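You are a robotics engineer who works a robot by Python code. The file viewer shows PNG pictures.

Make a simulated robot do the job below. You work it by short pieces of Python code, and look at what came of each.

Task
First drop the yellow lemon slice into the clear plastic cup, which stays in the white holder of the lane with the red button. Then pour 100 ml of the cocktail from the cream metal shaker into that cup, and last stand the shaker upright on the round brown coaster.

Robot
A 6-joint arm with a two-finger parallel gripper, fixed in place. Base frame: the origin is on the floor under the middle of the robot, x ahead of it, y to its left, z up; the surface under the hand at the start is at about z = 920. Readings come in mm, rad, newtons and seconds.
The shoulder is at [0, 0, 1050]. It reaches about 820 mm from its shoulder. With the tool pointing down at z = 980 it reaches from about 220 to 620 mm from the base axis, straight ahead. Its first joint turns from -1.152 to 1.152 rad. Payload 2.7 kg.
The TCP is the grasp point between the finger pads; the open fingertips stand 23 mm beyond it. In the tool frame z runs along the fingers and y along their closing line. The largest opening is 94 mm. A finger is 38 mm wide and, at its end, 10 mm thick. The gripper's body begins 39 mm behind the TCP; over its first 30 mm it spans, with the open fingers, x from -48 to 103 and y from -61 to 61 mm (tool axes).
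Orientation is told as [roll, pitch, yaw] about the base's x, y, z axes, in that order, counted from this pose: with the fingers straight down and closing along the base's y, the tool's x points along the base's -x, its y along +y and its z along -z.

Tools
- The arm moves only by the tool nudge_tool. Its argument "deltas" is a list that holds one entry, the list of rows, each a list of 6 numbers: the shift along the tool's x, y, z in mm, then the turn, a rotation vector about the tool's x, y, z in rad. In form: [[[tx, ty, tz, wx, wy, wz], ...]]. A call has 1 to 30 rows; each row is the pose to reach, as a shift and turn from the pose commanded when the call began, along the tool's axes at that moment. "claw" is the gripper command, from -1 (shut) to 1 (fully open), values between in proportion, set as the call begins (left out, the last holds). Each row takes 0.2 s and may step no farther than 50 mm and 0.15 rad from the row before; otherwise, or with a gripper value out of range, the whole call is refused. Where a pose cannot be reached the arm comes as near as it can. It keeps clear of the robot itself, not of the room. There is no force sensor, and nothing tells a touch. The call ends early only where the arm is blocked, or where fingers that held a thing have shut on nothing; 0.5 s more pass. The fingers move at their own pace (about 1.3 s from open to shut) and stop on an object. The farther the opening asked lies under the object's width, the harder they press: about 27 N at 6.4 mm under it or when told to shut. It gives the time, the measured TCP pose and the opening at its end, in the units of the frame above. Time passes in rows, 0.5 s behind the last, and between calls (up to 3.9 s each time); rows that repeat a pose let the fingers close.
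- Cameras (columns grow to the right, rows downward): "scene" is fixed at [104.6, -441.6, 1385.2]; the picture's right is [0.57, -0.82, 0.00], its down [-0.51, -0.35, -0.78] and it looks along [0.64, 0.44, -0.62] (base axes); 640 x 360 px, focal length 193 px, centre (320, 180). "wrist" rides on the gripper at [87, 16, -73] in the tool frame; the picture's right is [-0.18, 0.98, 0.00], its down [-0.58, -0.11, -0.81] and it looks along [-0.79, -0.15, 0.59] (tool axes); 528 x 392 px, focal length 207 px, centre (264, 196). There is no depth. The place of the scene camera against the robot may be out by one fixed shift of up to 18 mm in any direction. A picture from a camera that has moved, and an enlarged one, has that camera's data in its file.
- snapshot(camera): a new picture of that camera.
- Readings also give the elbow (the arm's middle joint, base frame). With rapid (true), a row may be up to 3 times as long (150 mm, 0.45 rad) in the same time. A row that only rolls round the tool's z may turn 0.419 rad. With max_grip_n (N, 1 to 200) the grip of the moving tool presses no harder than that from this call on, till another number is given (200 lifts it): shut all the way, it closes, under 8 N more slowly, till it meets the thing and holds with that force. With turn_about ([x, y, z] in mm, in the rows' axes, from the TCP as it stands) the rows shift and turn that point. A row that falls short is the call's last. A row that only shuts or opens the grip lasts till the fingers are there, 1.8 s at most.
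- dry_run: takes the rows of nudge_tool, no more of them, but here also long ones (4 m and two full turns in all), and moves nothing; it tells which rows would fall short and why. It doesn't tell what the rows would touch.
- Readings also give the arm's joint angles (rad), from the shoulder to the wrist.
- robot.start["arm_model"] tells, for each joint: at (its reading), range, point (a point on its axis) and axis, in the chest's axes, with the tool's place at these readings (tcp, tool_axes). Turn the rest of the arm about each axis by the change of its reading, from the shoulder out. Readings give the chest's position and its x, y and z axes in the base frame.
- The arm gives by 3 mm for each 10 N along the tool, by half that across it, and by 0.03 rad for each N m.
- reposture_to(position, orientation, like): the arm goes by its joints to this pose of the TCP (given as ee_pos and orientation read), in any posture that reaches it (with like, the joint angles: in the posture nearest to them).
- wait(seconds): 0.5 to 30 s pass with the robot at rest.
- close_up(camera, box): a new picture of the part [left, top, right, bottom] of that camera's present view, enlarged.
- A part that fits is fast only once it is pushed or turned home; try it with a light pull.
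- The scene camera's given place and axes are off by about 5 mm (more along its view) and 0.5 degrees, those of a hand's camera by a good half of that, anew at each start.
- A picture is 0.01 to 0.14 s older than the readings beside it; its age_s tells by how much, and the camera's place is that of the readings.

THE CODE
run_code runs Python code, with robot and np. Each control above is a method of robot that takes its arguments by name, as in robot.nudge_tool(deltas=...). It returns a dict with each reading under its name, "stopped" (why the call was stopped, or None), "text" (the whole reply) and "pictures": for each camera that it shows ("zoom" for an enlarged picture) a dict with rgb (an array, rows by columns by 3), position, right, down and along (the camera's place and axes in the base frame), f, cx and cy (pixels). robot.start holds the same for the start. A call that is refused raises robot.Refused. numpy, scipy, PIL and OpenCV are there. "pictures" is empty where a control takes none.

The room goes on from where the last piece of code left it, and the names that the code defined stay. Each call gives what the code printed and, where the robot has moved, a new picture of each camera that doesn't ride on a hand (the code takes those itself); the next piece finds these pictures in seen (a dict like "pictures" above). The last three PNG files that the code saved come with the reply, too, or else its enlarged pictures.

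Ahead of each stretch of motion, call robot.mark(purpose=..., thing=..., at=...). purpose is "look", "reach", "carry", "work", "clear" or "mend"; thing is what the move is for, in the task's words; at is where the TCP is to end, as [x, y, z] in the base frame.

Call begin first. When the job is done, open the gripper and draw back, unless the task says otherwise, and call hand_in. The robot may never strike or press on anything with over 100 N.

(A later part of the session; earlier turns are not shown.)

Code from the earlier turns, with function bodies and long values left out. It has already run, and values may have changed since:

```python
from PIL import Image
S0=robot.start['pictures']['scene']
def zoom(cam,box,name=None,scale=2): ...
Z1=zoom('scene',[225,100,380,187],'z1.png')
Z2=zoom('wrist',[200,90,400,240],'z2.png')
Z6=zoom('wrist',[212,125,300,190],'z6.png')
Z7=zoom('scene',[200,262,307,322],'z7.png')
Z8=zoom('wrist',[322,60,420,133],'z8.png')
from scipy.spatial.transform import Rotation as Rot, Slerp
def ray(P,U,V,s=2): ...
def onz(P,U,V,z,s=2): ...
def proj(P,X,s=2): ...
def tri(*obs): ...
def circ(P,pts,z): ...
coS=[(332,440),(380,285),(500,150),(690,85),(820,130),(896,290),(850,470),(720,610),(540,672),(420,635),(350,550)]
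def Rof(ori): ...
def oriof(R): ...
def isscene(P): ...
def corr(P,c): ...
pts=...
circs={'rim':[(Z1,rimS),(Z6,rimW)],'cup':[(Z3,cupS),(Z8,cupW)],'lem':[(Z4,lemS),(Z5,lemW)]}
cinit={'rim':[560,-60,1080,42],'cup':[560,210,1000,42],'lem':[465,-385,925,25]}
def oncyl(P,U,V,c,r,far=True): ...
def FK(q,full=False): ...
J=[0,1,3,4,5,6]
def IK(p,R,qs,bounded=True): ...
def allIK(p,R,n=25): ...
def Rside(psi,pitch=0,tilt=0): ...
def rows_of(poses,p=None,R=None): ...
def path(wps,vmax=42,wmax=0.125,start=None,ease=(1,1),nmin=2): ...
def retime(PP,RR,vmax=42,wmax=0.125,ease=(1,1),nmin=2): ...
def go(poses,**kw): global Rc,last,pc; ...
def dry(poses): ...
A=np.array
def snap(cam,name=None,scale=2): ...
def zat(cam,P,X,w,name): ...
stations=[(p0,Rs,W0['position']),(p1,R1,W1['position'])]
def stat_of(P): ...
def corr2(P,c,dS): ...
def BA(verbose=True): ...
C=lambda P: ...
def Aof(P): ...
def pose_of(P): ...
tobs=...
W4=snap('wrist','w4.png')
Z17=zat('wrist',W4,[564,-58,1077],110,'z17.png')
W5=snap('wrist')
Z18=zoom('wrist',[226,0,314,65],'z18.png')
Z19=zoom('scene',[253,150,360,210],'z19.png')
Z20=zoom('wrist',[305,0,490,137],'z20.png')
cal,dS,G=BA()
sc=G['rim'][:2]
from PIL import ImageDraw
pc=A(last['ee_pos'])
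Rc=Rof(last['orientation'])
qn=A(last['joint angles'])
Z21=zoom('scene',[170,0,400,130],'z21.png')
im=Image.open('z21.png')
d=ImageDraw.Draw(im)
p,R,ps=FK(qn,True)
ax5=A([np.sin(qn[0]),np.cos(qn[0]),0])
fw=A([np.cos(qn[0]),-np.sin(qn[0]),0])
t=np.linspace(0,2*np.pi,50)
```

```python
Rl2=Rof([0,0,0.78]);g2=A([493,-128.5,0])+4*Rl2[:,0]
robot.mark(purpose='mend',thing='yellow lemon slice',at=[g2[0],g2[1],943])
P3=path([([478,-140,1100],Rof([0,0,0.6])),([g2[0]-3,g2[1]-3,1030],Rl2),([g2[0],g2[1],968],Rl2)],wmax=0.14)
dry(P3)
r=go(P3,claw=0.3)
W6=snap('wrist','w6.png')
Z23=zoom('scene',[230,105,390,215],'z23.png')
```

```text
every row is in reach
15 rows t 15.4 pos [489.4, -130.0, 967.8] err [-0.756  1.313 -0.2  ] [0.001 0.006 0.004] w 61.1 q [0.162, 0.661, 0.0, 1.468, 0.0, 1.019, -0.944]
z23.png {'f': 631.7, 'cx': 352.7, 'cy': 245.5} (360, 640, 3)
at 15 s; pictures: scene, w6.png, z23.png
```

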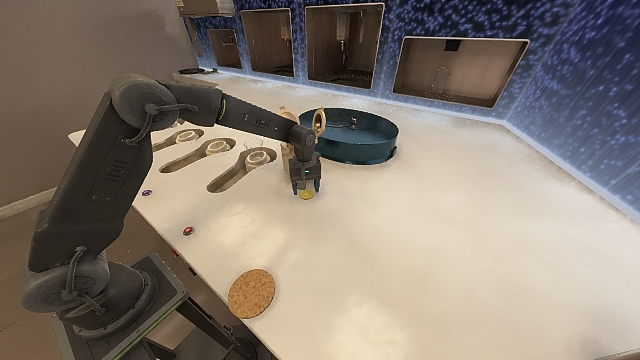

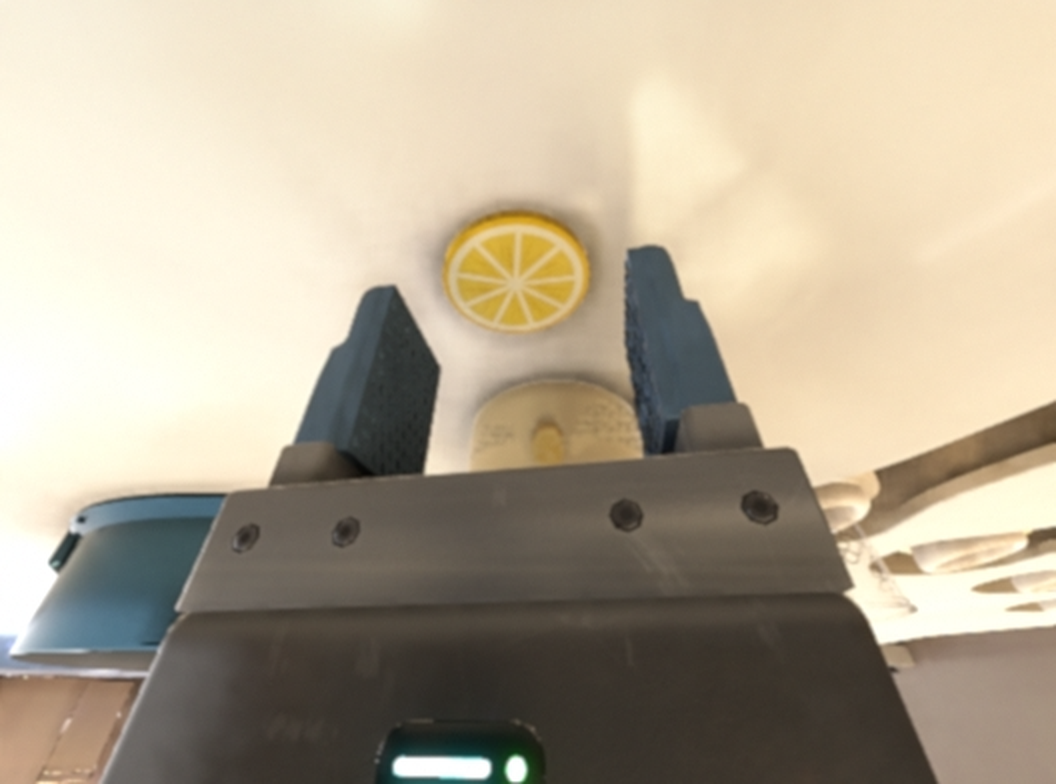

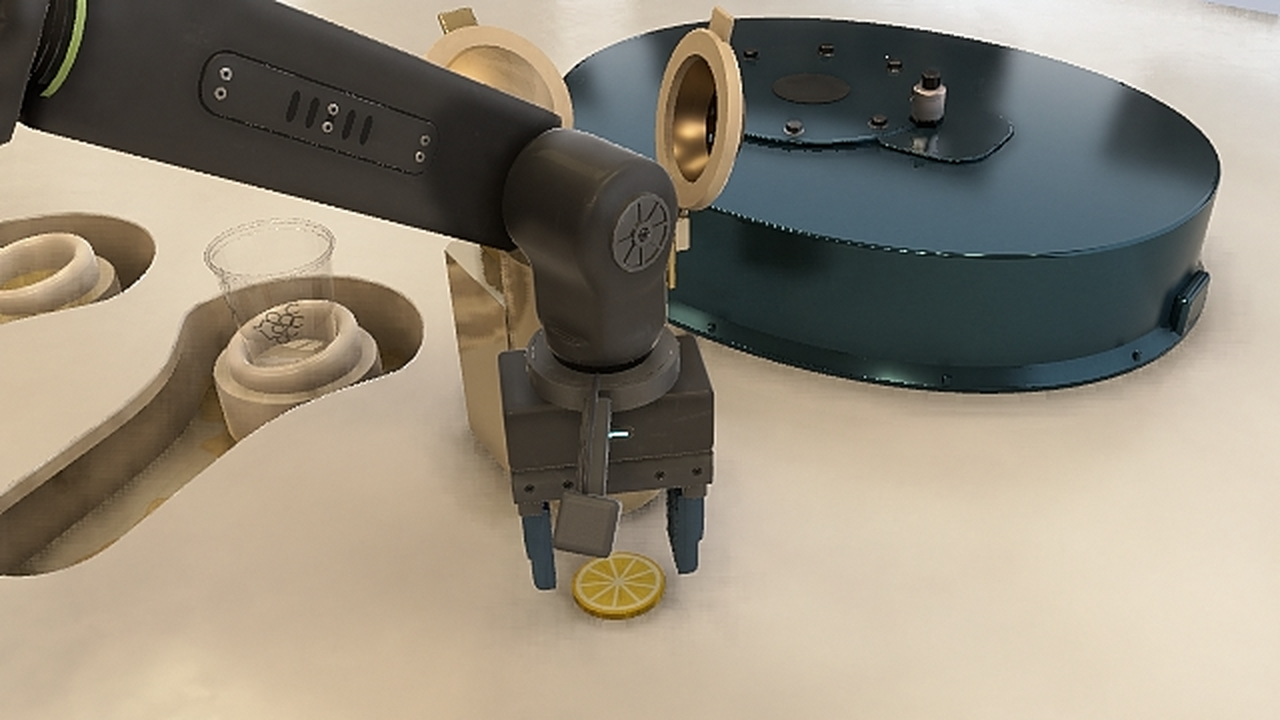

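```python
pm,Rm=pose_of(W6);L=onz(C(W6),516,283,924.3);print(pm,L,Rm.T@(L-pm))
dy=(Rm.T@(L-pm))[1]
tgt=pc+Rc[:,1]*np.clip(dy,-3,3);tgt[2]=942.9
robot.mark(purpose='mend',thing='yellow lemon slice',at=list(map(float,tgt)))
r=go(path([(tgt,Rl2)],vmax=20))
Za=zoom('wrist',[145,80,375,250],'za.png')
r=go([(pc,Rc)],claw=-0.1,max_grip_n=3.5)
Zb=zoom('wrist',[145,80,375,250],'zb.png')
```

```text
[ 488.444 -129.524  967.895] [ 491.915 -129.002  924.3  ] [-2.988 -2.312 43.573]
4 rows t 16.4 pos [491.6, -131.1, 942.3] err [-0.182  1.857 -0.6  ] [-0.001  0.006  0.002] w 60.7 q [0.166, 0.705, 0.0, 1.475, 0.0, 0.965, -0.949]
za.png {'f': 476.0, 'cx': 273.2, 'cy': 267.2} (392, 528, 3)
1 rows t 19.2 pos [491.8, -131.2, 942.1] err [ 0.018  1.757 -0.8  ] [-0.002  0.001  0.003] w 46.6 q [0.166, 0.703, 0.0, 1.478, 0.0, 0.958, -0.949]
zb.png {'f': 476.0, 'cx': 273.2, 'cy': 267.2} (392, 528, 3)
at 19 s; pictures: scene, za.png, zb.png
```

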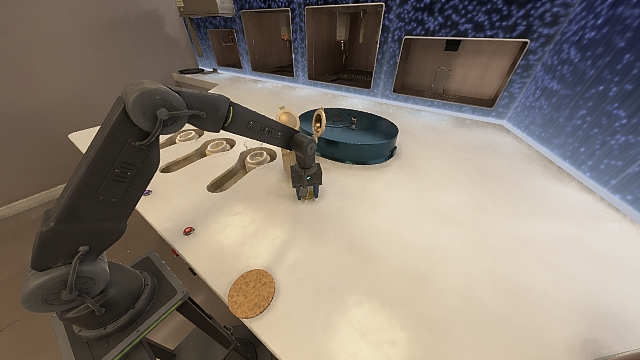

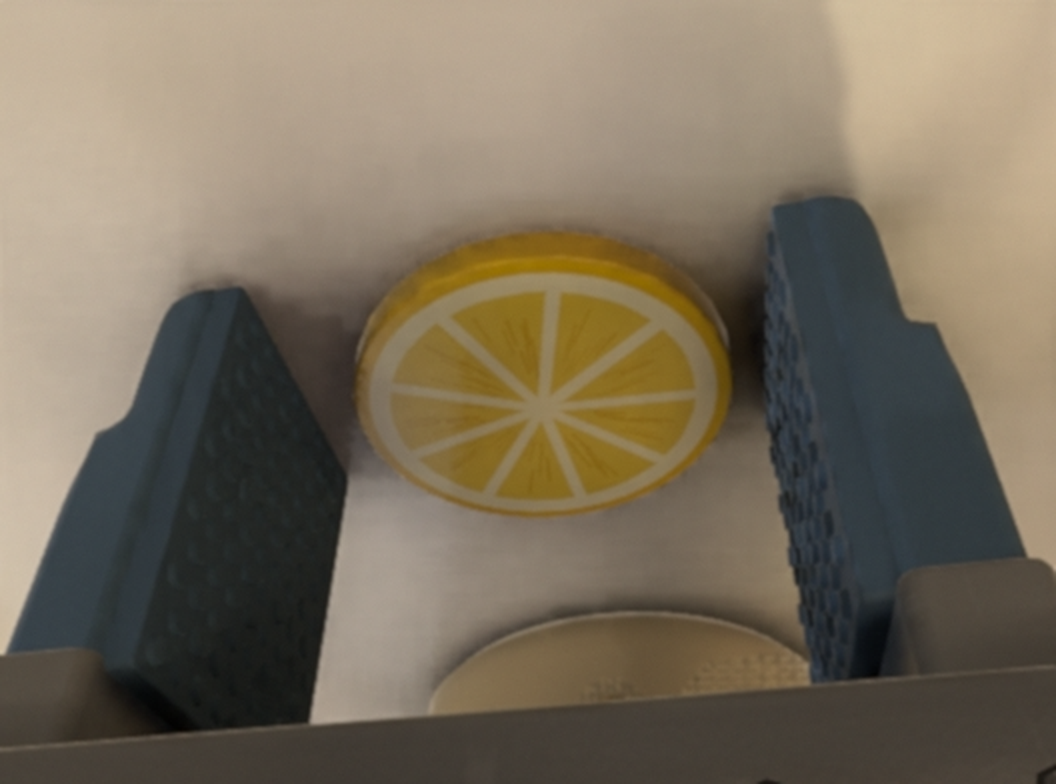

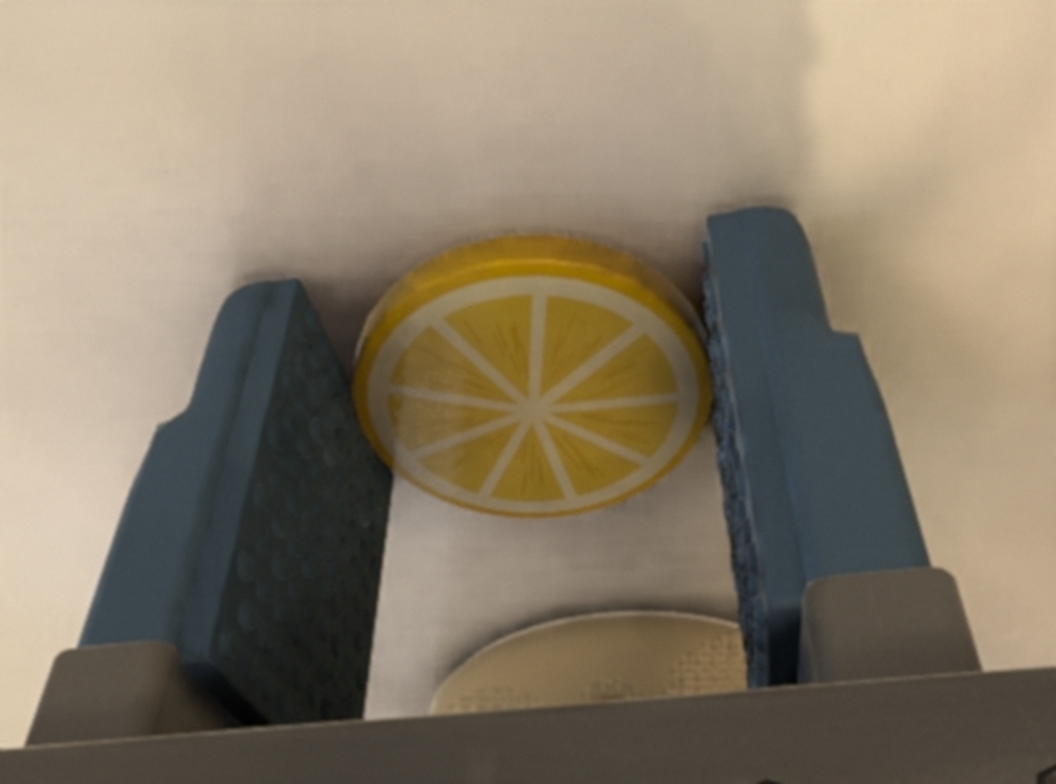

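```python
import cv2
def lemfit(Z):
    h=cv2.cvtColor(Z['rgb'],cv2.COLOR_RGB2HSV);m=((h[...,1]>150)&(h[...,0]>15)&(h[...,0]<32)&(h[...,2]>70)).astype(np.uint8)
    m[290:]=0;m=cv2.morphologyEx(m,cv2.MORPH_OPEN,np.ones((2,2)));ys,xs=np.nonzero(m)
    return (xs.min(),xs.max(),ys.min(),ys.max()) if len(xs) else None
print(lemfit(Zb))
robot.mark(purpose='carry',thing='yellow lemon slice',at=[566,211,1018])
r=go(path([([486,-133,952],Rl2),([428,-100,958],Rof([0,0,0.6]))],vmax=30))
Zc=zoom('wrist',[145,80,375,250],'zc.png');print(lemfit(Zc))
Zd=zoom('wrist',[145,80,375,250]);print(lemfit(Zd))
Zd=zoom('wrist',[145,80,375,250],'zd.png');print(lemfit(Zd))
Ze=zat('scene',S0,[428,-100,945],107,'ze.png')
```

```text
(np.int64(180), np.int64(353), np.int64(119), np.int64(258))
5 rows t 20.6 pos [428.0, -99.2, 956.5] err [ 0.   0.8 -1.5] [ 0.    -0.004 -0.002] w 46.6 q [0.117, 0.492, 0.0, 1.798, 0.002, 0.848, -0.717]
zc.png {'f': 476.0, 'cx': 273.2, 'cy': 267.2} (392, 528, 3)
(np.int64(177), np.int64(355), np.int64(118), np.int64(258))
None {'f': 476.0, 'cx': 273.2, 'cy': 267.2} (392, 528, 3)
(np.int64(178), np.int64(355), np.int64(118), np.int64(258))
zd.png {'f': 476.0, 'cx': 273.2, 'cy': 267.2} (392, 528, 3)
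(np.int64(177), np.int64(355), np.int64(118), np.int64(258))
ze.png {'f': 1154.3, 'cx': 515.0, 'cy': 77.7} (360, 640, 3)
at 21 s; pictures: scene, zc.png, zd.png, ze.png
```

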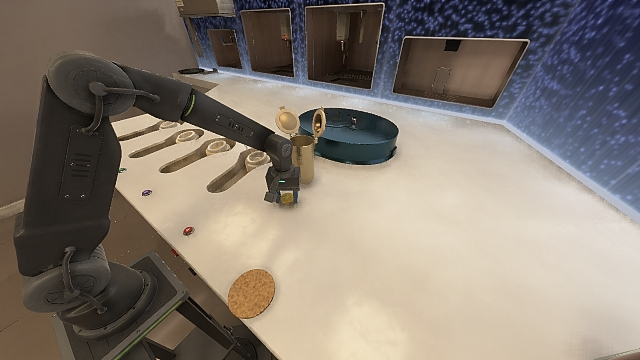

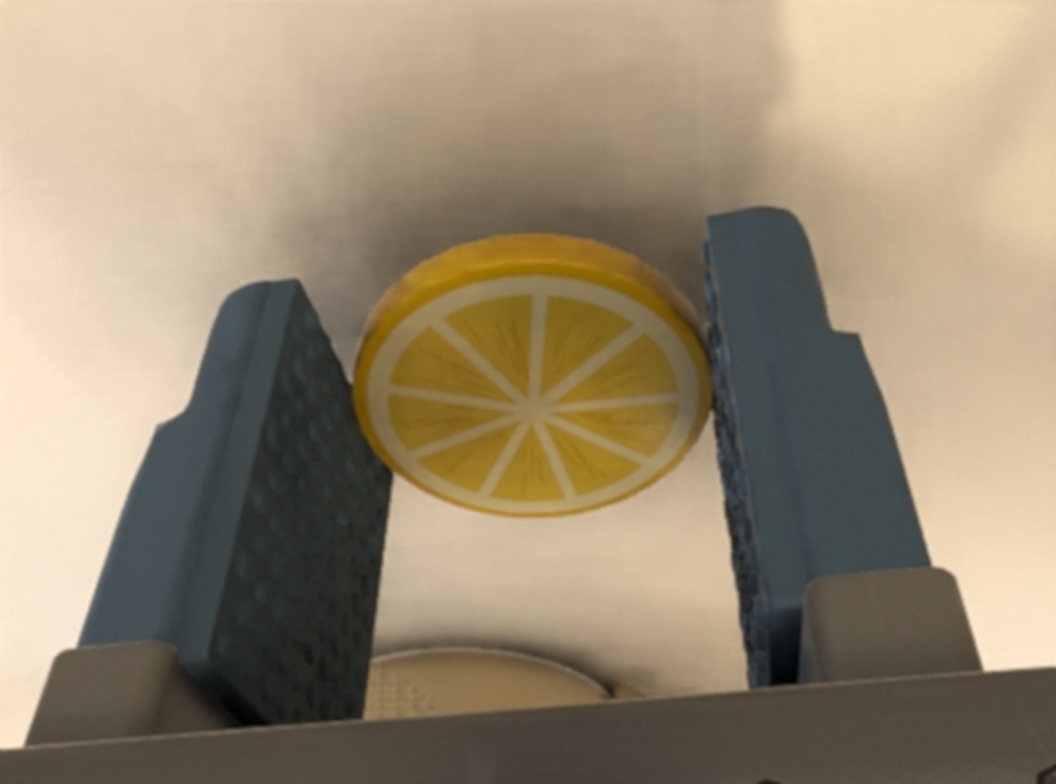

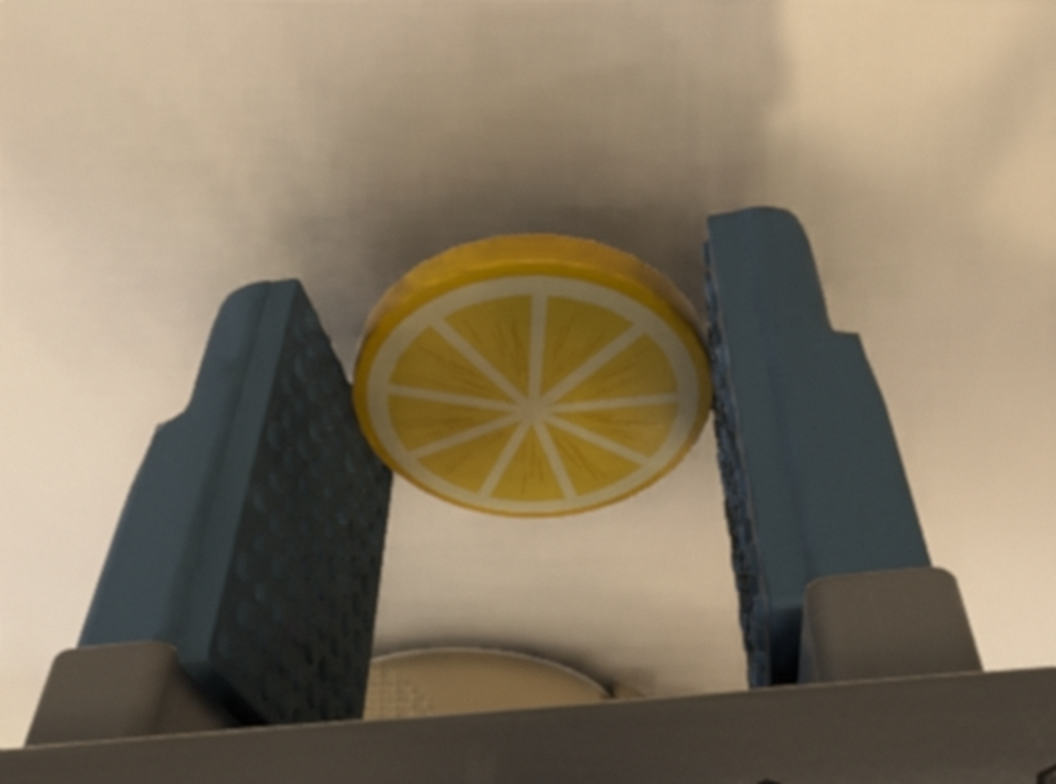

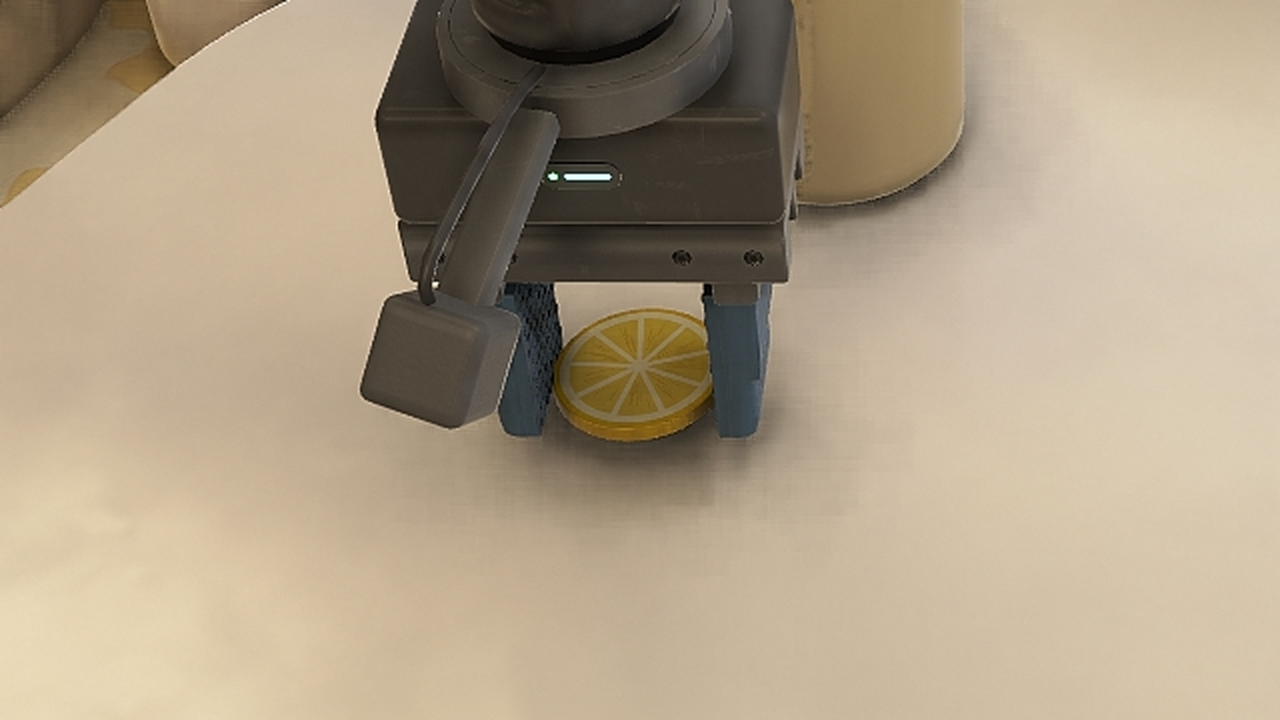

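```python
Rd=Rof([0,0,-0.2]);tg=A([565.5,210.3,1022])+3*Rd[:,0]
robot.mark(purpose='carry',thing='yellow lemon slice',at=list(map(float,tg)))
r=go(path([([436,15,1000],Rof([0,0,0.3])),([487,145,1028],Rof([0,0,0])),(tg,Rd)],vmax=34))
W7=snap('wrist','w7.png')
Z24=zoom('wrist',[120,45,400,253],'z24.png')
Z25=zat('scene',S0,[565,211,975],107,'z25.png')
```

```text
14 rows t 24.0 pos [561.7, 211.8, 1021.5] err [-0.86   0.904 -0.5  ] [0.001 0.002 0.001] w 46.6 q [-0.442, 0.953, 0.0, 0.764, 0.002, 1.424, 0.641]
z24.png {'f': 390.8, 'cx': 271.5, 'cy': 284.6} (392, 528, 3)
z25.png {'f': 1154.3, 'cx': 713.5, 'cy': 385.7} (360, 640, 3)
at 24 s; pictures: scene, w7.png, z24.png, z25.png
```

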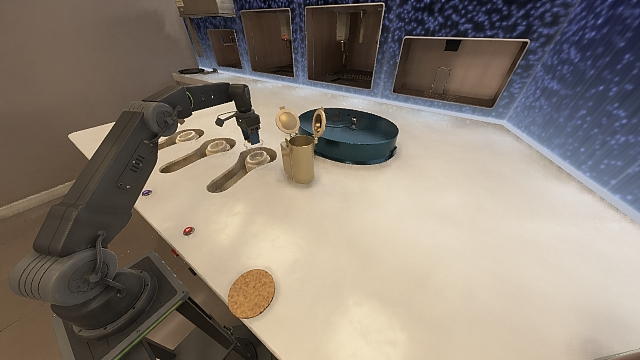

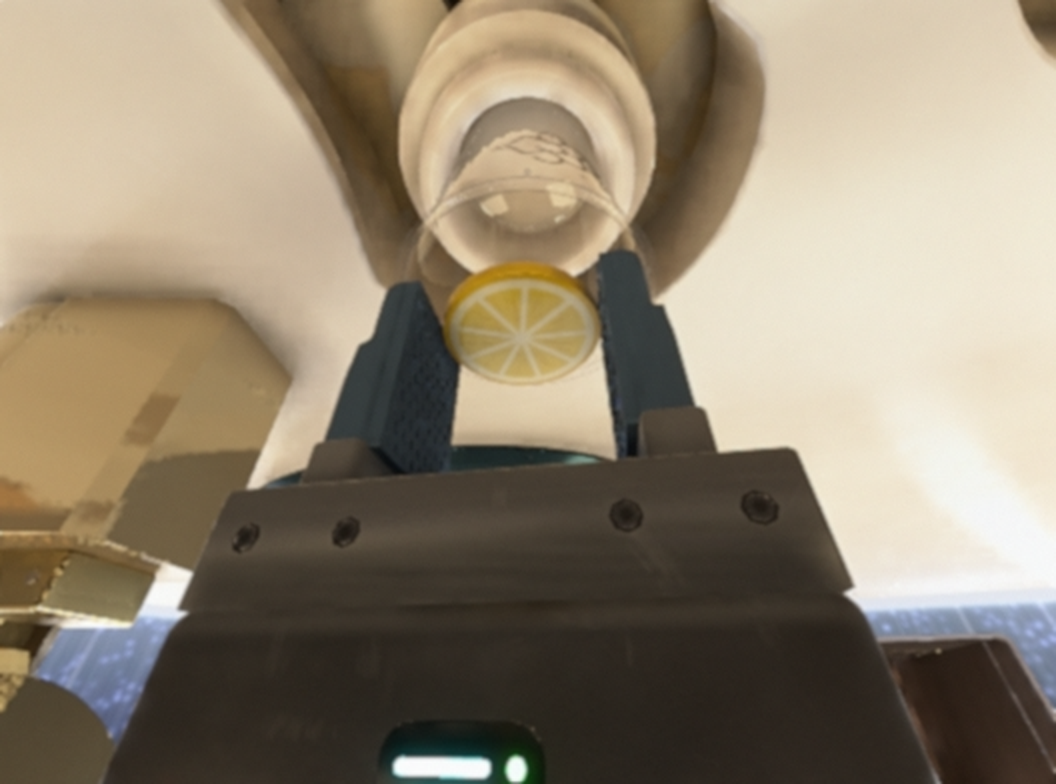

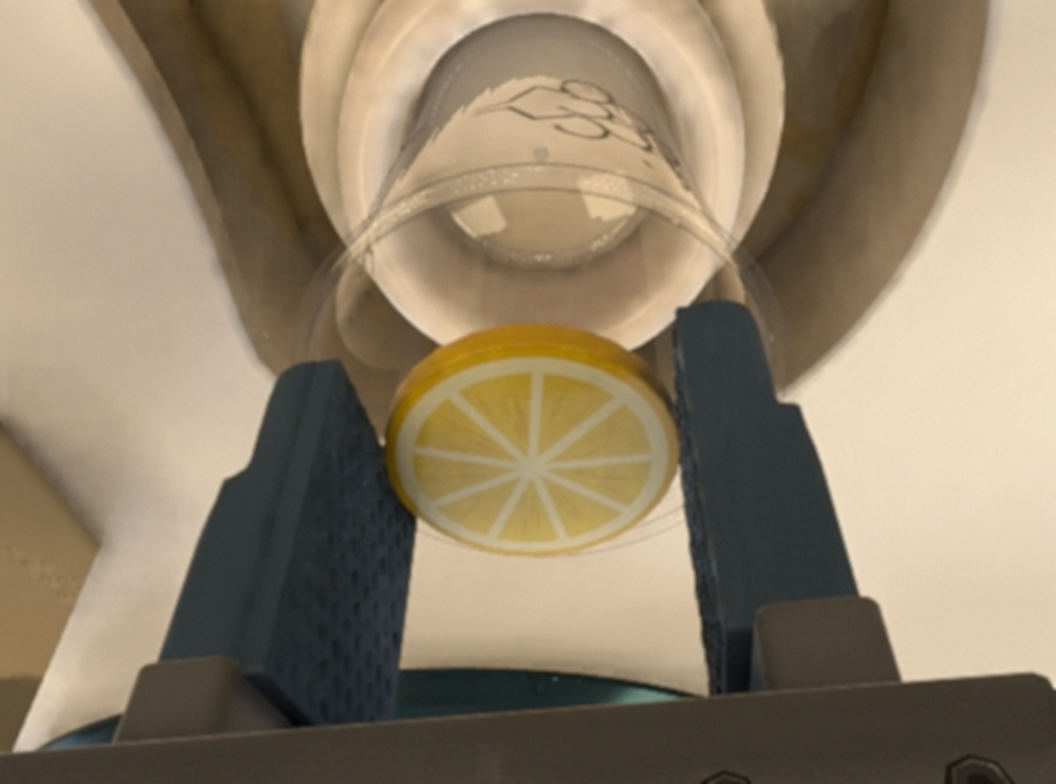

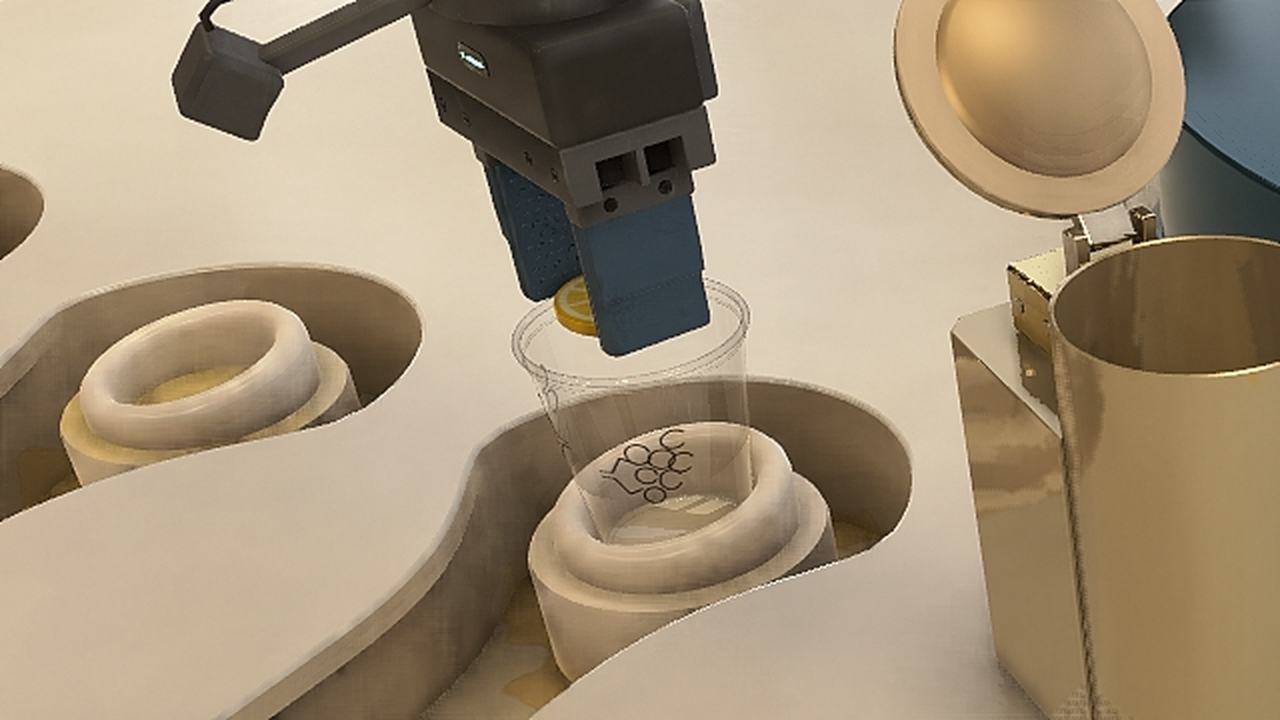

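```python
Z26=zoom('wrist',[190,35,340,146],'z26.png')
Z27=zoom('scene',[230,135,290,169],'z27.png')
stations.append((*pose_of(Z24),Z24['position']))
circs['cup'].append((Z24,[(292,355),(320,275),(400,196),(470,170),(540,163),(620,173),(700,207),(765,280),(787,360),(650,535),(600,549),(440,540)]))
tobs+=[(Z25,4,(556,177),0,2),(Z25,4,(529,159),1,2),(Z25,4,(466,119),2,2),(Z25,4,(443,103),3,2)]
cal,dS,G=BA()
print('lemon',onz(C(Z24),533,468,1021.5-18.5))
```

```text
z26.png {'f': 729.8, 'cx': 260.5, 'cy': 567.4} (392, 528, 3)
z27.png {'f': 2043.8, 'cx': 955.3, 'cy': 476.5} (360, 640, 3)
cal [  8.383  -1.928   5.142  -0.008   0.001   0.      2.545  -2.455   3.009   0.003   0.003  -0.007  26.28   39.407  21.61  -48.131] cost 84.90946032788216 285 4.4222668462677746 sd [0.654 0.439 0.635 0.13  0.763 0.588 0.748 0.156 0.66  0.548 0.732 0.104 0.743 0.559 0.854 0.165]
lemon [ 467.731 -383.829  924.128]
tab1a [ 593.821   57.631 1159.129]
tab1b [ 611.742   50.801 1159.139]
tab2a [ 633.74   -92.404 1180.779]
tab2b [ 623.626 -108.393 1181.407]
disc [ 937.76    24.699 1015.887]
knob [ 933.601  -75.24  1050.139]
bolt1 [ 861.159   -6.79  1021.61 ]
bolt2 [ 905.569  -50.968 1021.622]
blk [ 527.759  -33.01  1042.309]
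blkb [527.777 -32.731 918.55 ]
sm [ 569.233   22.42  1063.26 ]
lemon2 [ 492.785 -128.193  924.268]
rim [ 564.802  -57.544 1076.503   42.288]
cup [565.785 213.035 986.249  41.748]
lem [ 467.852 -383.686  923.722   24.782]
lem2 [ 493.05  -128.142  923.391   24.296]
lemon [ 563.152  212.925 1003.   ]
at 24 s; pictures: z26.png, z27.png
```

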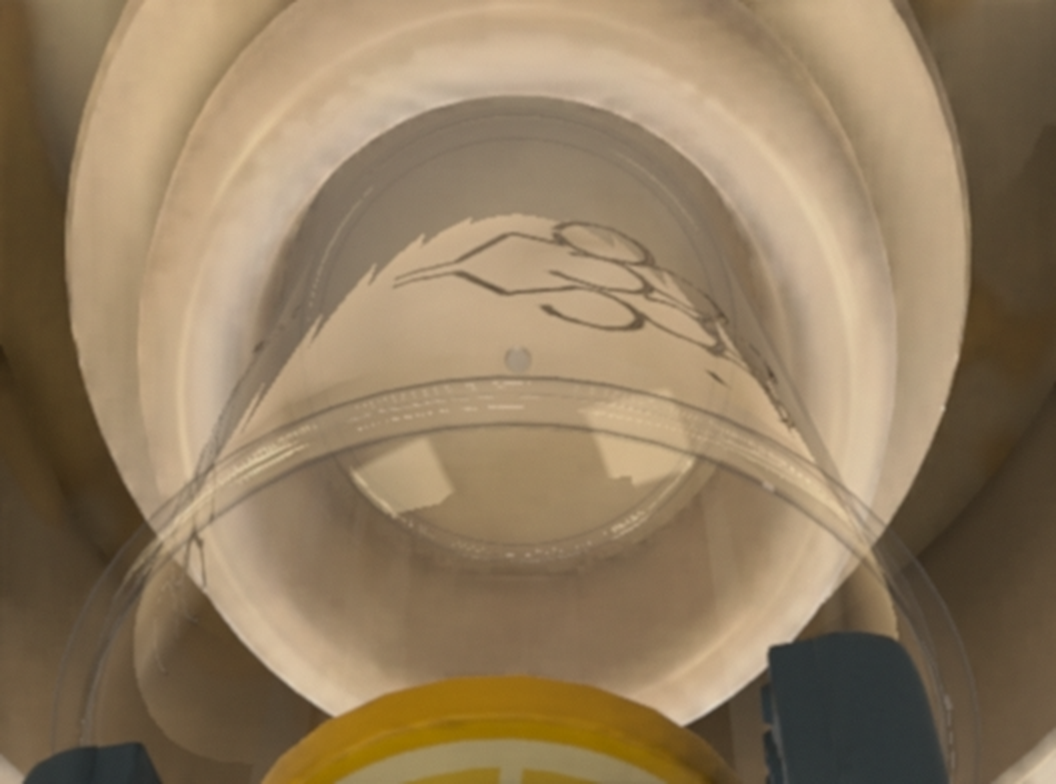

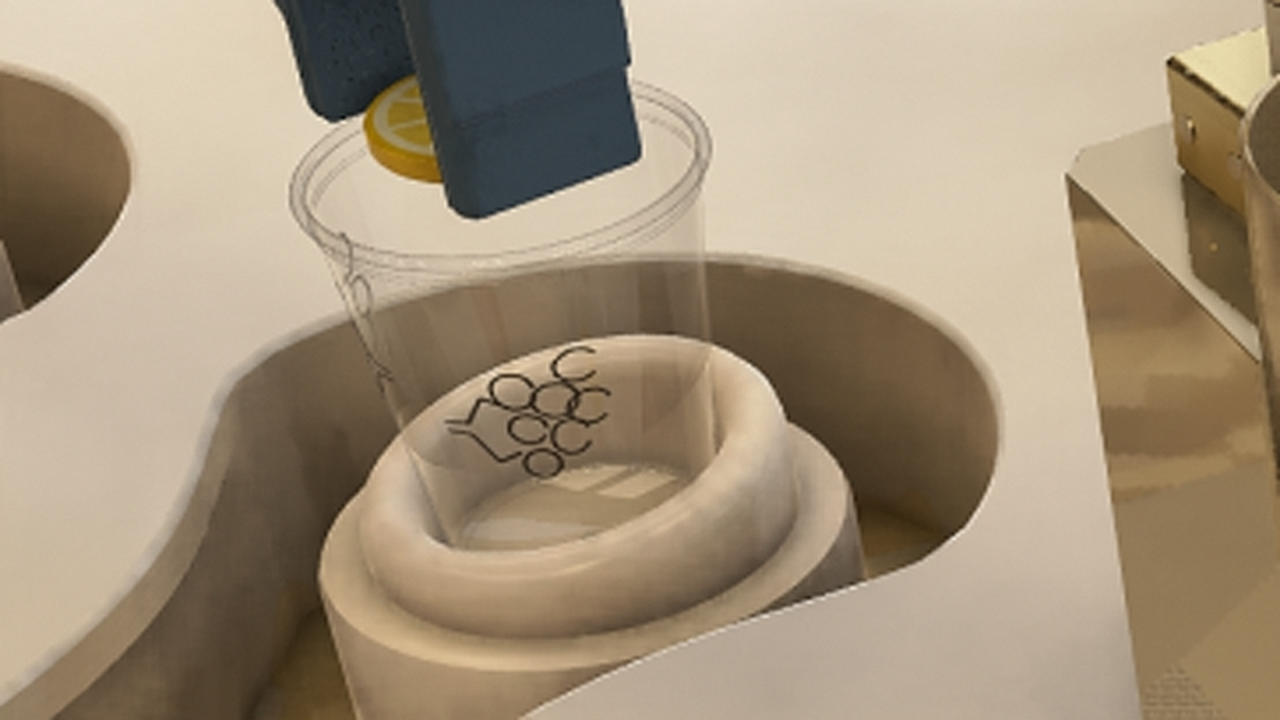

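```python
cc=G['cup'][:2]
print('sprue',tri((C(Z26),517,358),(C(Z8),423,373)))
b1=[(520,114),(600,130),(690,200),(735,310),(700,480),(630,535),(520,560),(420,535),(345,470),(305,320),(372,187),(440,132)]
b2=[(520,138),(610,160),(690,235),(690,465),(620,522),(520,543),(400,513),(355,470),(322,330),(390,200)]
for z in (890,895,900,905,910): print(z,circ(C(Z26),b1,z),circ(C(Z26),b2,z))
tg=pc+A([2.2,0,-7])
robot.mark(purpose='carry',thing='yellow lemon slice',at=list(map(float,tg)))
r=go([(pc+(tg-pc)*0.6,Rc),(tg,Rc)])
robot.mark(purpose='clear',thing='yellow lemon slice',at=list(map(float,tg)))
r=go([(pc,Rc)],claw=0.25,max_grip_n=200)
Z28=zoom('wrist',[190,35,340,146],'z28.png')
Z29=zoom('scene',[230,135,290,169],'z29.png')
```

```text
sprue (array([565.418, 213.51 , 896.83 ]), [array([-0.236,  0.069, -0.115]), array([ 0.236, -0.069,  0.115])])
890 (array([569.494, 212.844,  28.931]), np.float64(0.8873215506441632)) (array([569.549, 212.487,  26.712]), np.float64(1.2585614922500667))
895 (array([567.266, 213.698,  28.206]), np.float64(0.865090651995299)) (array([567.32 , 213.35 ,  26.043]), np.float64(1.2270295709280745))
900 (array([565.038, 214.552,  27.481]), np.float64(0.8428597536531051)) (array([565.09 , 214.213,  25.373]), np.float64(1.1954976495163798))
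905 (array([562.81 , 215.406,  26.756]), np.float64(0.8206288549768033)) (array([562.861, 215.076,  24.704]), np.float64(1.1639657281245945))
910 (array([560.581, 216.26 ,  26.031]), np.float64(0.7983979566186719)) (array([560.631, 215.939,  24.035]), np.float64(1.1324338068136122))
2 rows t 24.9 pos [563.4, 211.6, 1015.3] err [-1.36   0.704  0.3  ] [0.001 0.002 0.001] w 46.6 q [-0.442, 0.969, 0.0, 0.759, 0.002, 1.415, 0.639]
1 rows t 25.6 pos [563.4, 211.6, 1015.4] err [-1.36   0.704  0.4  ] [0.001 0.002 0.001] w 58.9 q [-0.442, 0.967, 0.0, 0.759, 0.002, 1.415, 0.639]
z28.png {'f': 729.8, 'cx': 260.5, 'cy': 567.4} (392, 528, 3)
z29.png {'f': 2043.8, 'cx': 955.3, 'cy': 476.5} (360, 640, 3)
at 26 s; pictures: scene, z28.png, z29.png
```

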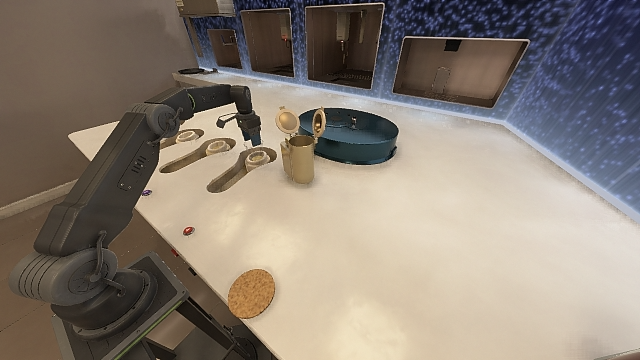

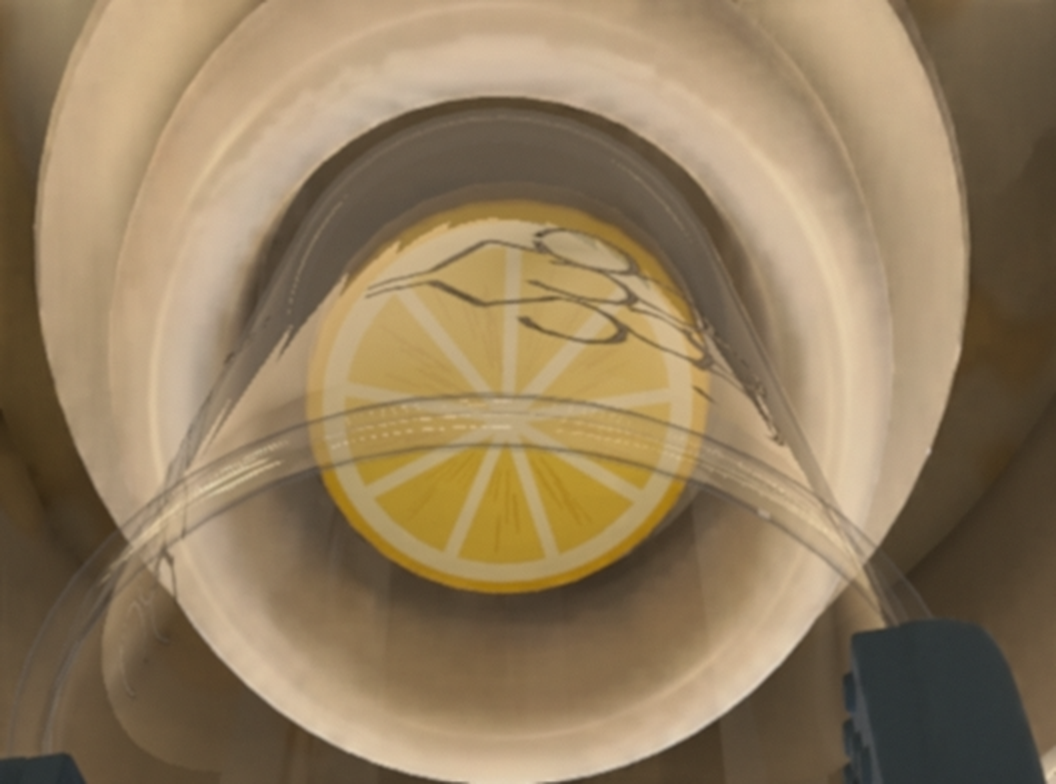

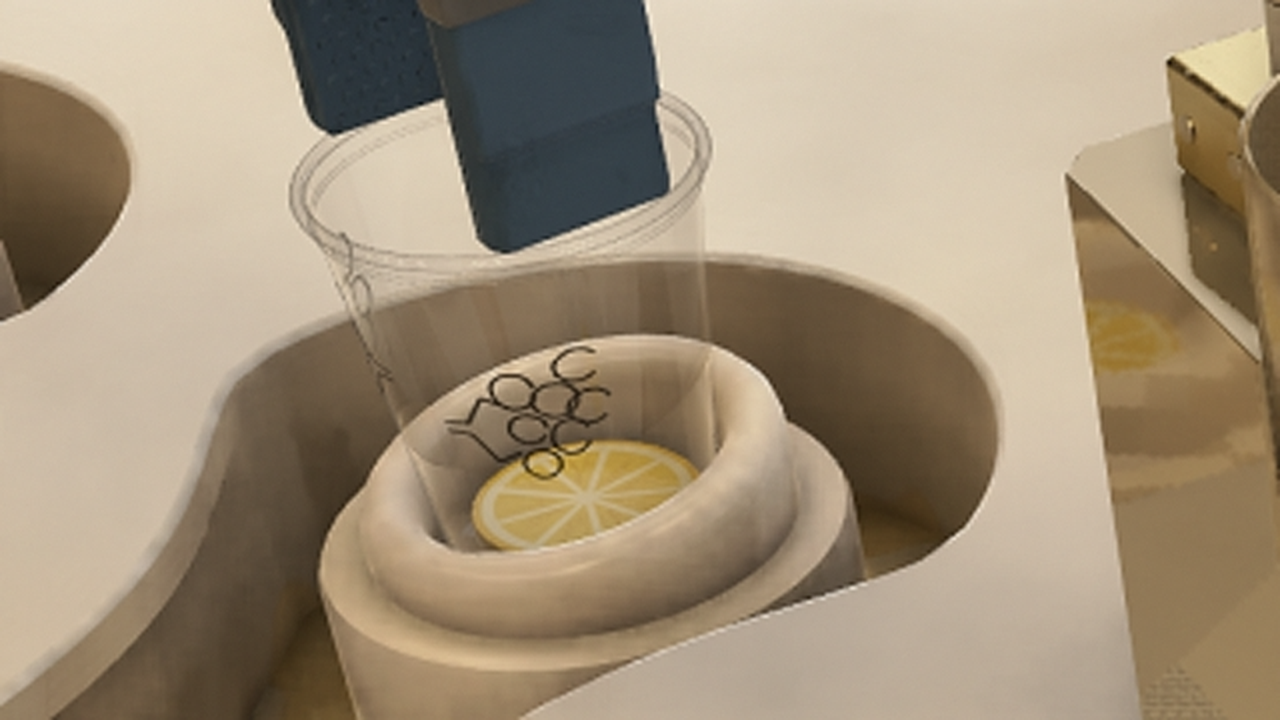

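```python
print('lemon in cup',tri((C(Z28),509,422),(C(Z29),587,499)))
def tang(P,U,V,c):
    o,d=ray(P,U,V);t=-(d[:2]@(o[:2]-c))/(d[:2]@d[:2]);X=o+t*d;return round(np.linalg.norm(X[:2]-c),2),round(X[2],1)
for uv in [(325,250),(352,320),(390,405),(412,462),(440,530),(703,200),(708,280),(712,350),(716,440)]: print(uv,tang(C(Z27),*uv,cc))
tp=[(565,78),(620,42),(700,22),(800,17),(900,24),(1000,42),(1100,73),(1180,115),(1220,170),(1190,220),(1100,250),(980,256),(850,245),(720,212)]
for z in (990,1000,1010,1015): print(z,circ(C(Z23),tp,z))
print(circ(C(Z23),[(690,335),(800,372),(900,388),(1000,392),(1100,380),(1170,350)],919))
print('inner rim',circ(C(Z26),[(520,423),(650,437),(780,492),(870,570),(400,440),(270,490),(170,560)],985))
print('shaker sil',[tang(C(Z1),*uv,G['rim'][:2]) for uv in [(736,430),(739,620)]],[tang(C(Z6),*uv,G['rim'][:2]) for uv in [(232,0),(180,330)]])
print('co',circ(C(Z7),coS,924))
cz=circ(C(Z7),coS,924)[0]
print(oncyl(C(Z7),760,592,cz[:2],cz[2],False),oncyl(C(Z7),752,583,cz[:2],cz[2],False))
print('edge',onz(C(Z7),0,178,915),onz(C(Z7),510,718,915))
```

```text
lemon in cup (array([566.925, 211.757, 907.756]), [array([ 1.139, -0.337,  0.615]), array([-1.139,  0.337, -0.615])])
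(325, 250) (np.float64(37.69), np.float64(975.7))
(352, 320) (np.float64(36.24), np.float64(959.2))
(390, 405) (np.float64(33.43), np.float64(938.3))
(412, 462) (np.float64(32.16), np.float64(924.1))
(440, 530) (np.float64(30.27), np.float64(906.6))
(703, 200) (np.float64(36.88), np.float64(972.6))
(708, 280) (np.float64(34.56), np.float64(954.1))
(712, 350) (np.float64(32.42), np.float64(937.6))
(716, 440) (np.float64(29.35), np.float64(915.8))
990 (array([973.447,  -8.393, 238.581]), np.float64(35.39141988178707))
1000 (array([951.598, -19.502, 232.518]), np.float64(34.492043194939555))
1010 (array([929.749, -30.61 , 226.455]), np.float64(33.59266580556766))
1015 (array([918.824, -36.164, 223.424]), np.float64(33.14297726260767))
(array([976.251, -52.839, 255.543]), np.float64(3.046588563313634))
inner rim (array([567.345, 212.799,  39.27 ]), np.float64(0.23814513619904432))
shaker sil [(np.float64(42.68), np.float64(1032.0)), (np.float64(42.15), np.float64(929.6))] [(np.float64(42.8), np.float64(964.0)), (np.float64(42.81), np.float64(1058.5))]
co (array([ 174.441, -220.881,   49.968]), np.float64(0.26252412046730456))
[ 162.838 -269.483  919.839] [ 162.416 -269.381  925.206]
edge [126.852 -89.228 915.   ] [ 126.598 -246.75   915.   ]
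at 26 s; pictures: none, as the robot has not moved
```

```python
F=[onz(C(Z24),*uv,919) for uv in [(420,670),(540,671),(700,690),(110,717),(45,750)]]+[onz(C(Z2),*uv,919) for uv in [(480,372),(600,380),(720,412),(170,435),(100,475),(62,550)]]+[onz(C(Z23),*uv,919) for uv in [(690,335),(800,372),(900,388),(1000,392),(1100,380),(1170,350)]]
print(A(F))
print(A([onz(C(Z23),*uv,1008) for uv in tp]))
print(A([onz(C(Z2),*uv,1008) for uv in [(290,525),(390,510),(560,505),(700,525),(760,560),(60,650)]]))
```

```text
[[ 742.443   85.892  919.   ]
 [ 762.924  134.677  919.   ]
 [ 806.796  196.58   919.   ]
 [ 727.286  -76.604  919.   ]
 [ 744.392 -138.543  919.   ]
 [ 732.486   31.749  919.   ]
 [ 751.659  101.551  919.   ]
 [ 792.461  174.548  919.   ]
 [ 752.676 -164.989  919.   ]
 [ 781.797 -222.208  919.   ]
 [ 856.128 -278.593  919.   ]
 [ 722.676  -12.638  919.   ]
 [ 726.399  -99.155  919.   ]
 [ 747.313 -162.506  919.   ]
 [ 780.055 -218.02   919.   ]
 [ 830.254 -266.271  919.   ]
 [ 892.276 -292.02   919.   ]]
[[ 863.658  207.331 1008.   ]
 [ 953.11   221.108 1008.   ]
 [1032.482  193.902 1008.   ]
 [1093.441  128.593 1008.   ]
 [1127.5     47.311 1008.   ]
 [1135.724  -43.236 1008.   ]
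 [1115.806 -138.831 1008.   ]
 [1068.233 -219.437 1008.   ]
 [ 989.154 -273.527 1008.   ]
 [ 903.033 -280.598 1008.   ]
 [ 831.313 -247.68  1008.   ]
 [ 781.983 -189.774 1008.   ]
 [ 748.96  -116.966 1008.   ]
 [ 740.254  -24.971 1008.   ]]
[[ 745.128  -83.214 1008.   ]
 [ 741.662  -25.556 1008.   ]
 [ 753.85    67.544 1008.   ]
 [ 786.028  145.195 1008.   ]
 [ 826.972  182.941 1008.   ]
 [ 850.8   -263.45  1008.   ]]
at 26 s; pictures: none, as the robot has not moved
```

```python
from scipy.spatial import cKDTree
sc=G['rim'][:2];ZR=G['rim'][2];ZT=919.3
def dirv(a): return A([np.cos(np.radians(a)),np.sin(np.radians(a)),0])
UP=A([0,0,1.]);S3=A([*sc,0])
def shaker_cloud():
    X=[S3+42.6*dirv(a)+z*UP for a in range(0,360,8) for z in np.linspace(ZT,ZR,24)]
    b=dirv(72);n=dirv(162)
    X+=[S3+b*s+n*t*(42.6-6.5*s/90)+z*UP for s in np.linspace(10,95,12) for t in np.linspace(-1,1,9) for z in np.linspace(ZT,1043,14)]
    for a,r0,z0,r1,z1 in((72,55,1088,116,1160),(-34.5,55,1086,78,1182)):
        c0=S3+dirv(a)*r0+z0*UP;c1=S3+dirv(a)*r1+z1*UP;e=(c1-c0)/np.linalg.norm(c1-c0);l=dirv(a+90);nn=np.cross(l,e)
        X+=[c0+42*e+rr*(np.cos(t)*e+np.sin(t)*l)+o*nn for t in np.linspace(0,6.28,30) for rr,o in((42,-5),(42,6),(20,22))]+[c1]
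        X+=[S3+dirv(a)*rr+l*t+z*UP for t in(-17,0,17) for rr,z in((47,1047),(47,1060),(56,1066),(56,1085))]
    return A(X)
SH=shaker_cloud()
CUP=A([A([*cc,0])+(28+0.122*(z-898)+(3 if z>984 else 0))*dirv(a)+z*UP for a in range(0,360,8) for z in np.linspace(930,987,10)])
tl=A([(856,-279),(782,-222),(747,-162),(726,-99),(723,-13),(732,32),(742,86),(763,135),(792,175),(807,197),(864,225)],float)
tl=np.concatenate([np.linspace(a,b,10) for a,b in zip(tl,tl[1:])])
TEAL=A([[*(p*k+(1-k)*A([950,-30])),z] for p in tl for k,z in [(1,920),(.96,940),(.96,960),(.96,980),(.96,995),(.96,1010),(.85,1012),(.7,1012),(.55,1016),(.4,1024),(.25,1052)]])
def box(x,y,z,s=8):
    g=[np.linspace(a,b,int(abs(b-a)/s)+2) for a,b in(x,y,z)];return A(np.meshgrid(*g)).reshape(3,-1).T
def hand(w=94):
    return np.concatenate([box((-19,19),(w/2,w/2+14),(-50,23)),box((-19,19),(-w/2-14,-w/2),(-50,23)),box((-28,28),(-51,51),(-105,-39)),box((-48,-28),(-35,35),(-95,-58)),box((68,108),(-5,37),(-98,-55)),box((28,80),(0,22),(-105,-75)),box((-30,30),(-30,30),(-203,-105),12)])
HAND=hand()
def armcloud(q):
    p,R,ps=FK(q,True);f=ps[4]-ps[3];e=q.copy();e[4]+=np.pi;w2=FK(e,True)[2][5];end=(ps[5]+w2)/2
    return np.linspace(ps[4],end,15)
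def mind(X,T): return round(T.query(X)[0].min(),1)
TS,TC,TT=cKDTree(SH),cKDTree(CUP),cKDTree(TEAL)
def check(poses,q,held=None):
    for i,(p,R) in enumerate(poses):
        q,e=IK(p,R,q);Hd=HAND@R.T+p
        if held is None: s=('shaker',mind(Hd,TS),'fore',mind(armcloud(q),TS)-40)
        else:
            X=held@R.T+p;s=('held cup',mind(X,TC),'teal',mind(X,TT),'z',round(X[:,2].min()-ZT,1),'fore',round(mind(armcloud(q),cKDTree(X))-40))
        print(i,p.round(),q[J].round(2),round(e,1),*s,'cup',mind(Hd,TC),'teal',mind(Hd,TT),'z',round(Hd[:,2].min()-ZT))
    return q
Rg=Rside(72);ZG=1012
gp=S3+ZG*UP-7.5*dirv(72);pre=S3+ZG*UP-85*dirv(72)
sl=Slerp([0,1],Rot.from_matrix([Rc,Rg]));Rm_=lambda t:sl(t).as_matrix()
P4=path([([552,204,1045],Rm_(0.03)),([455,90,1070],Rm_(0.25)),([435,-70,1055],Rm_(0.55)),([475,-165,1025],Rm_(0.85)),(pre-28*dirv(72),Rg),(pre,Rg)],vmax=44,wmax=0.14)
check(P4,A(last['joint angles']));dry(P4)
```

```text
0 [ 560.  209. 1029.] [-0.43  0.94  0.76  0.02  1.44  0.65] 0.0 shaker 98.5 fore 163.5 cup 19.5 teal 186.3 z 85
1 [ 547.  200. 1048.] [-0.41  0.87  0.83  0.08  1.45  0.66] 0.0 shaker 84.4 fore 160.3 cup 40.5 teal 200.2 z 102
2 [ 516.  175. 1059.] [-0.36  0.71  1.06  0.19  1.39  0.66] 0.0 shaker 59.7 fore 138.0 cup 56.1 teal 219.9 z 107
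3 [ 487.  143. 1066.] [-0.29  0.59  1.25  0.28  1.35  0.63] 0.0 shaker 41.2 fore 117.6 cup 62.9 teal 234.8 z 109
4 [ 462.  107. 1070.] [-0.19  0.5   1.38  0.38  1.35  0.58] 0.0 shaker 42.7 fore 100.30000000000001 cup 81.0 teal 246.3 z 109
5 [ 451.   72. 1070.] [-0.08  0.48  1.43  0.48  1.39  0.53] 0.0 shaker 30.0 fore 88.4 cup 103.4 teal 244.6 z 106
6 [ 445.   35. 1068.] [0.04 0.49 1.44 0.57 1.45 0.49] 0.0 shaker 39.7 fore 94.30000000000001 cup 130.9 teal 239.8 z 101
7 [ 440.   -2. 1064.] [0.15 0.51 1.44 0.64 1.52 0.46] 0.0 shaker 25.2 fore 103.69999999999999 cup 162.5 teal 241.5 z 96
8 [ 436.  -37. 1060.] [0.26 0.56 1.41 0.71 1.6  0.46] 0.0 shaker 25.8 fore 89.19999999999999 cup 194.6 teal 243.7 z 91
9 [ 435.  -67. 1055.] [0.35 0.61 1.38 0.78 1.67 0.47] 0.0 shaker 24.3 fore 93.5 cup 222.9 teal 242.2 z 87
10 [ 437.  -94. 1050.] [0.43 0.68 1.32 0.85 1.74 0.51] 0.0 shaker 24.8 fore 110.6 cup 248.6 teal 238.2 z 83
11 [ 443. -121. 1044.] [0.5  0.76 1.24 0.92 1.81 0.58] 0.0 shaker 28.0 fore 135.3 cup 274.6 teal 230.1 z 80
12 [ 453. -145. 1037.] [0.55 0.85 1.15 1.01 1.86 0.67] 0.0 shaker 37.3 fore 161.7 cup 298.7 teal 220.2 z 76
13 [ 465. -161. 1030.] [0.59 0.92 1.08 1.11 1.89 0.77] 0.0 shaker 45.8 fore 182.6 cup 316.5 teal 210.5 z 72
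14 [ 479. -165. 1023.] [0.6  0.98 1.04 1.21 1.89 0.87] 0.0 shaker 50.0 fore 191.7 cup 323.6 teal 198.7 z 62
15 [ 504. -165. 1016.] [0.6  1.05 0.97 1.33 1.86 0.99] 0.0 shaker 51.6 fore 191.1 cup 319.3 teal 176.3 z 51
16 [ 526. -165. 1012.] [0.59 1.1  0.91 1.43 1.83 1.09] 0.0 shaker 57.2 fore 187.0 cup 308.9 teal 156.9 z 45
17 [ 536. -151. 1012.] [0.57 1.1  0.93 1.46 1.8  1.1 ] 0.0 shaker 45.0 fore 173.4 cup 291.1 teal 143.4 z 45
18 [ 539. -138. 1012.] [0.55 1.08 0.96 1.46 1.78 1.09] 0.0 shaker 35.2 fore 163.0 cup 278.6 teal 137.0 z 45
every row is in reach
at 26 s; pictures: scene
```

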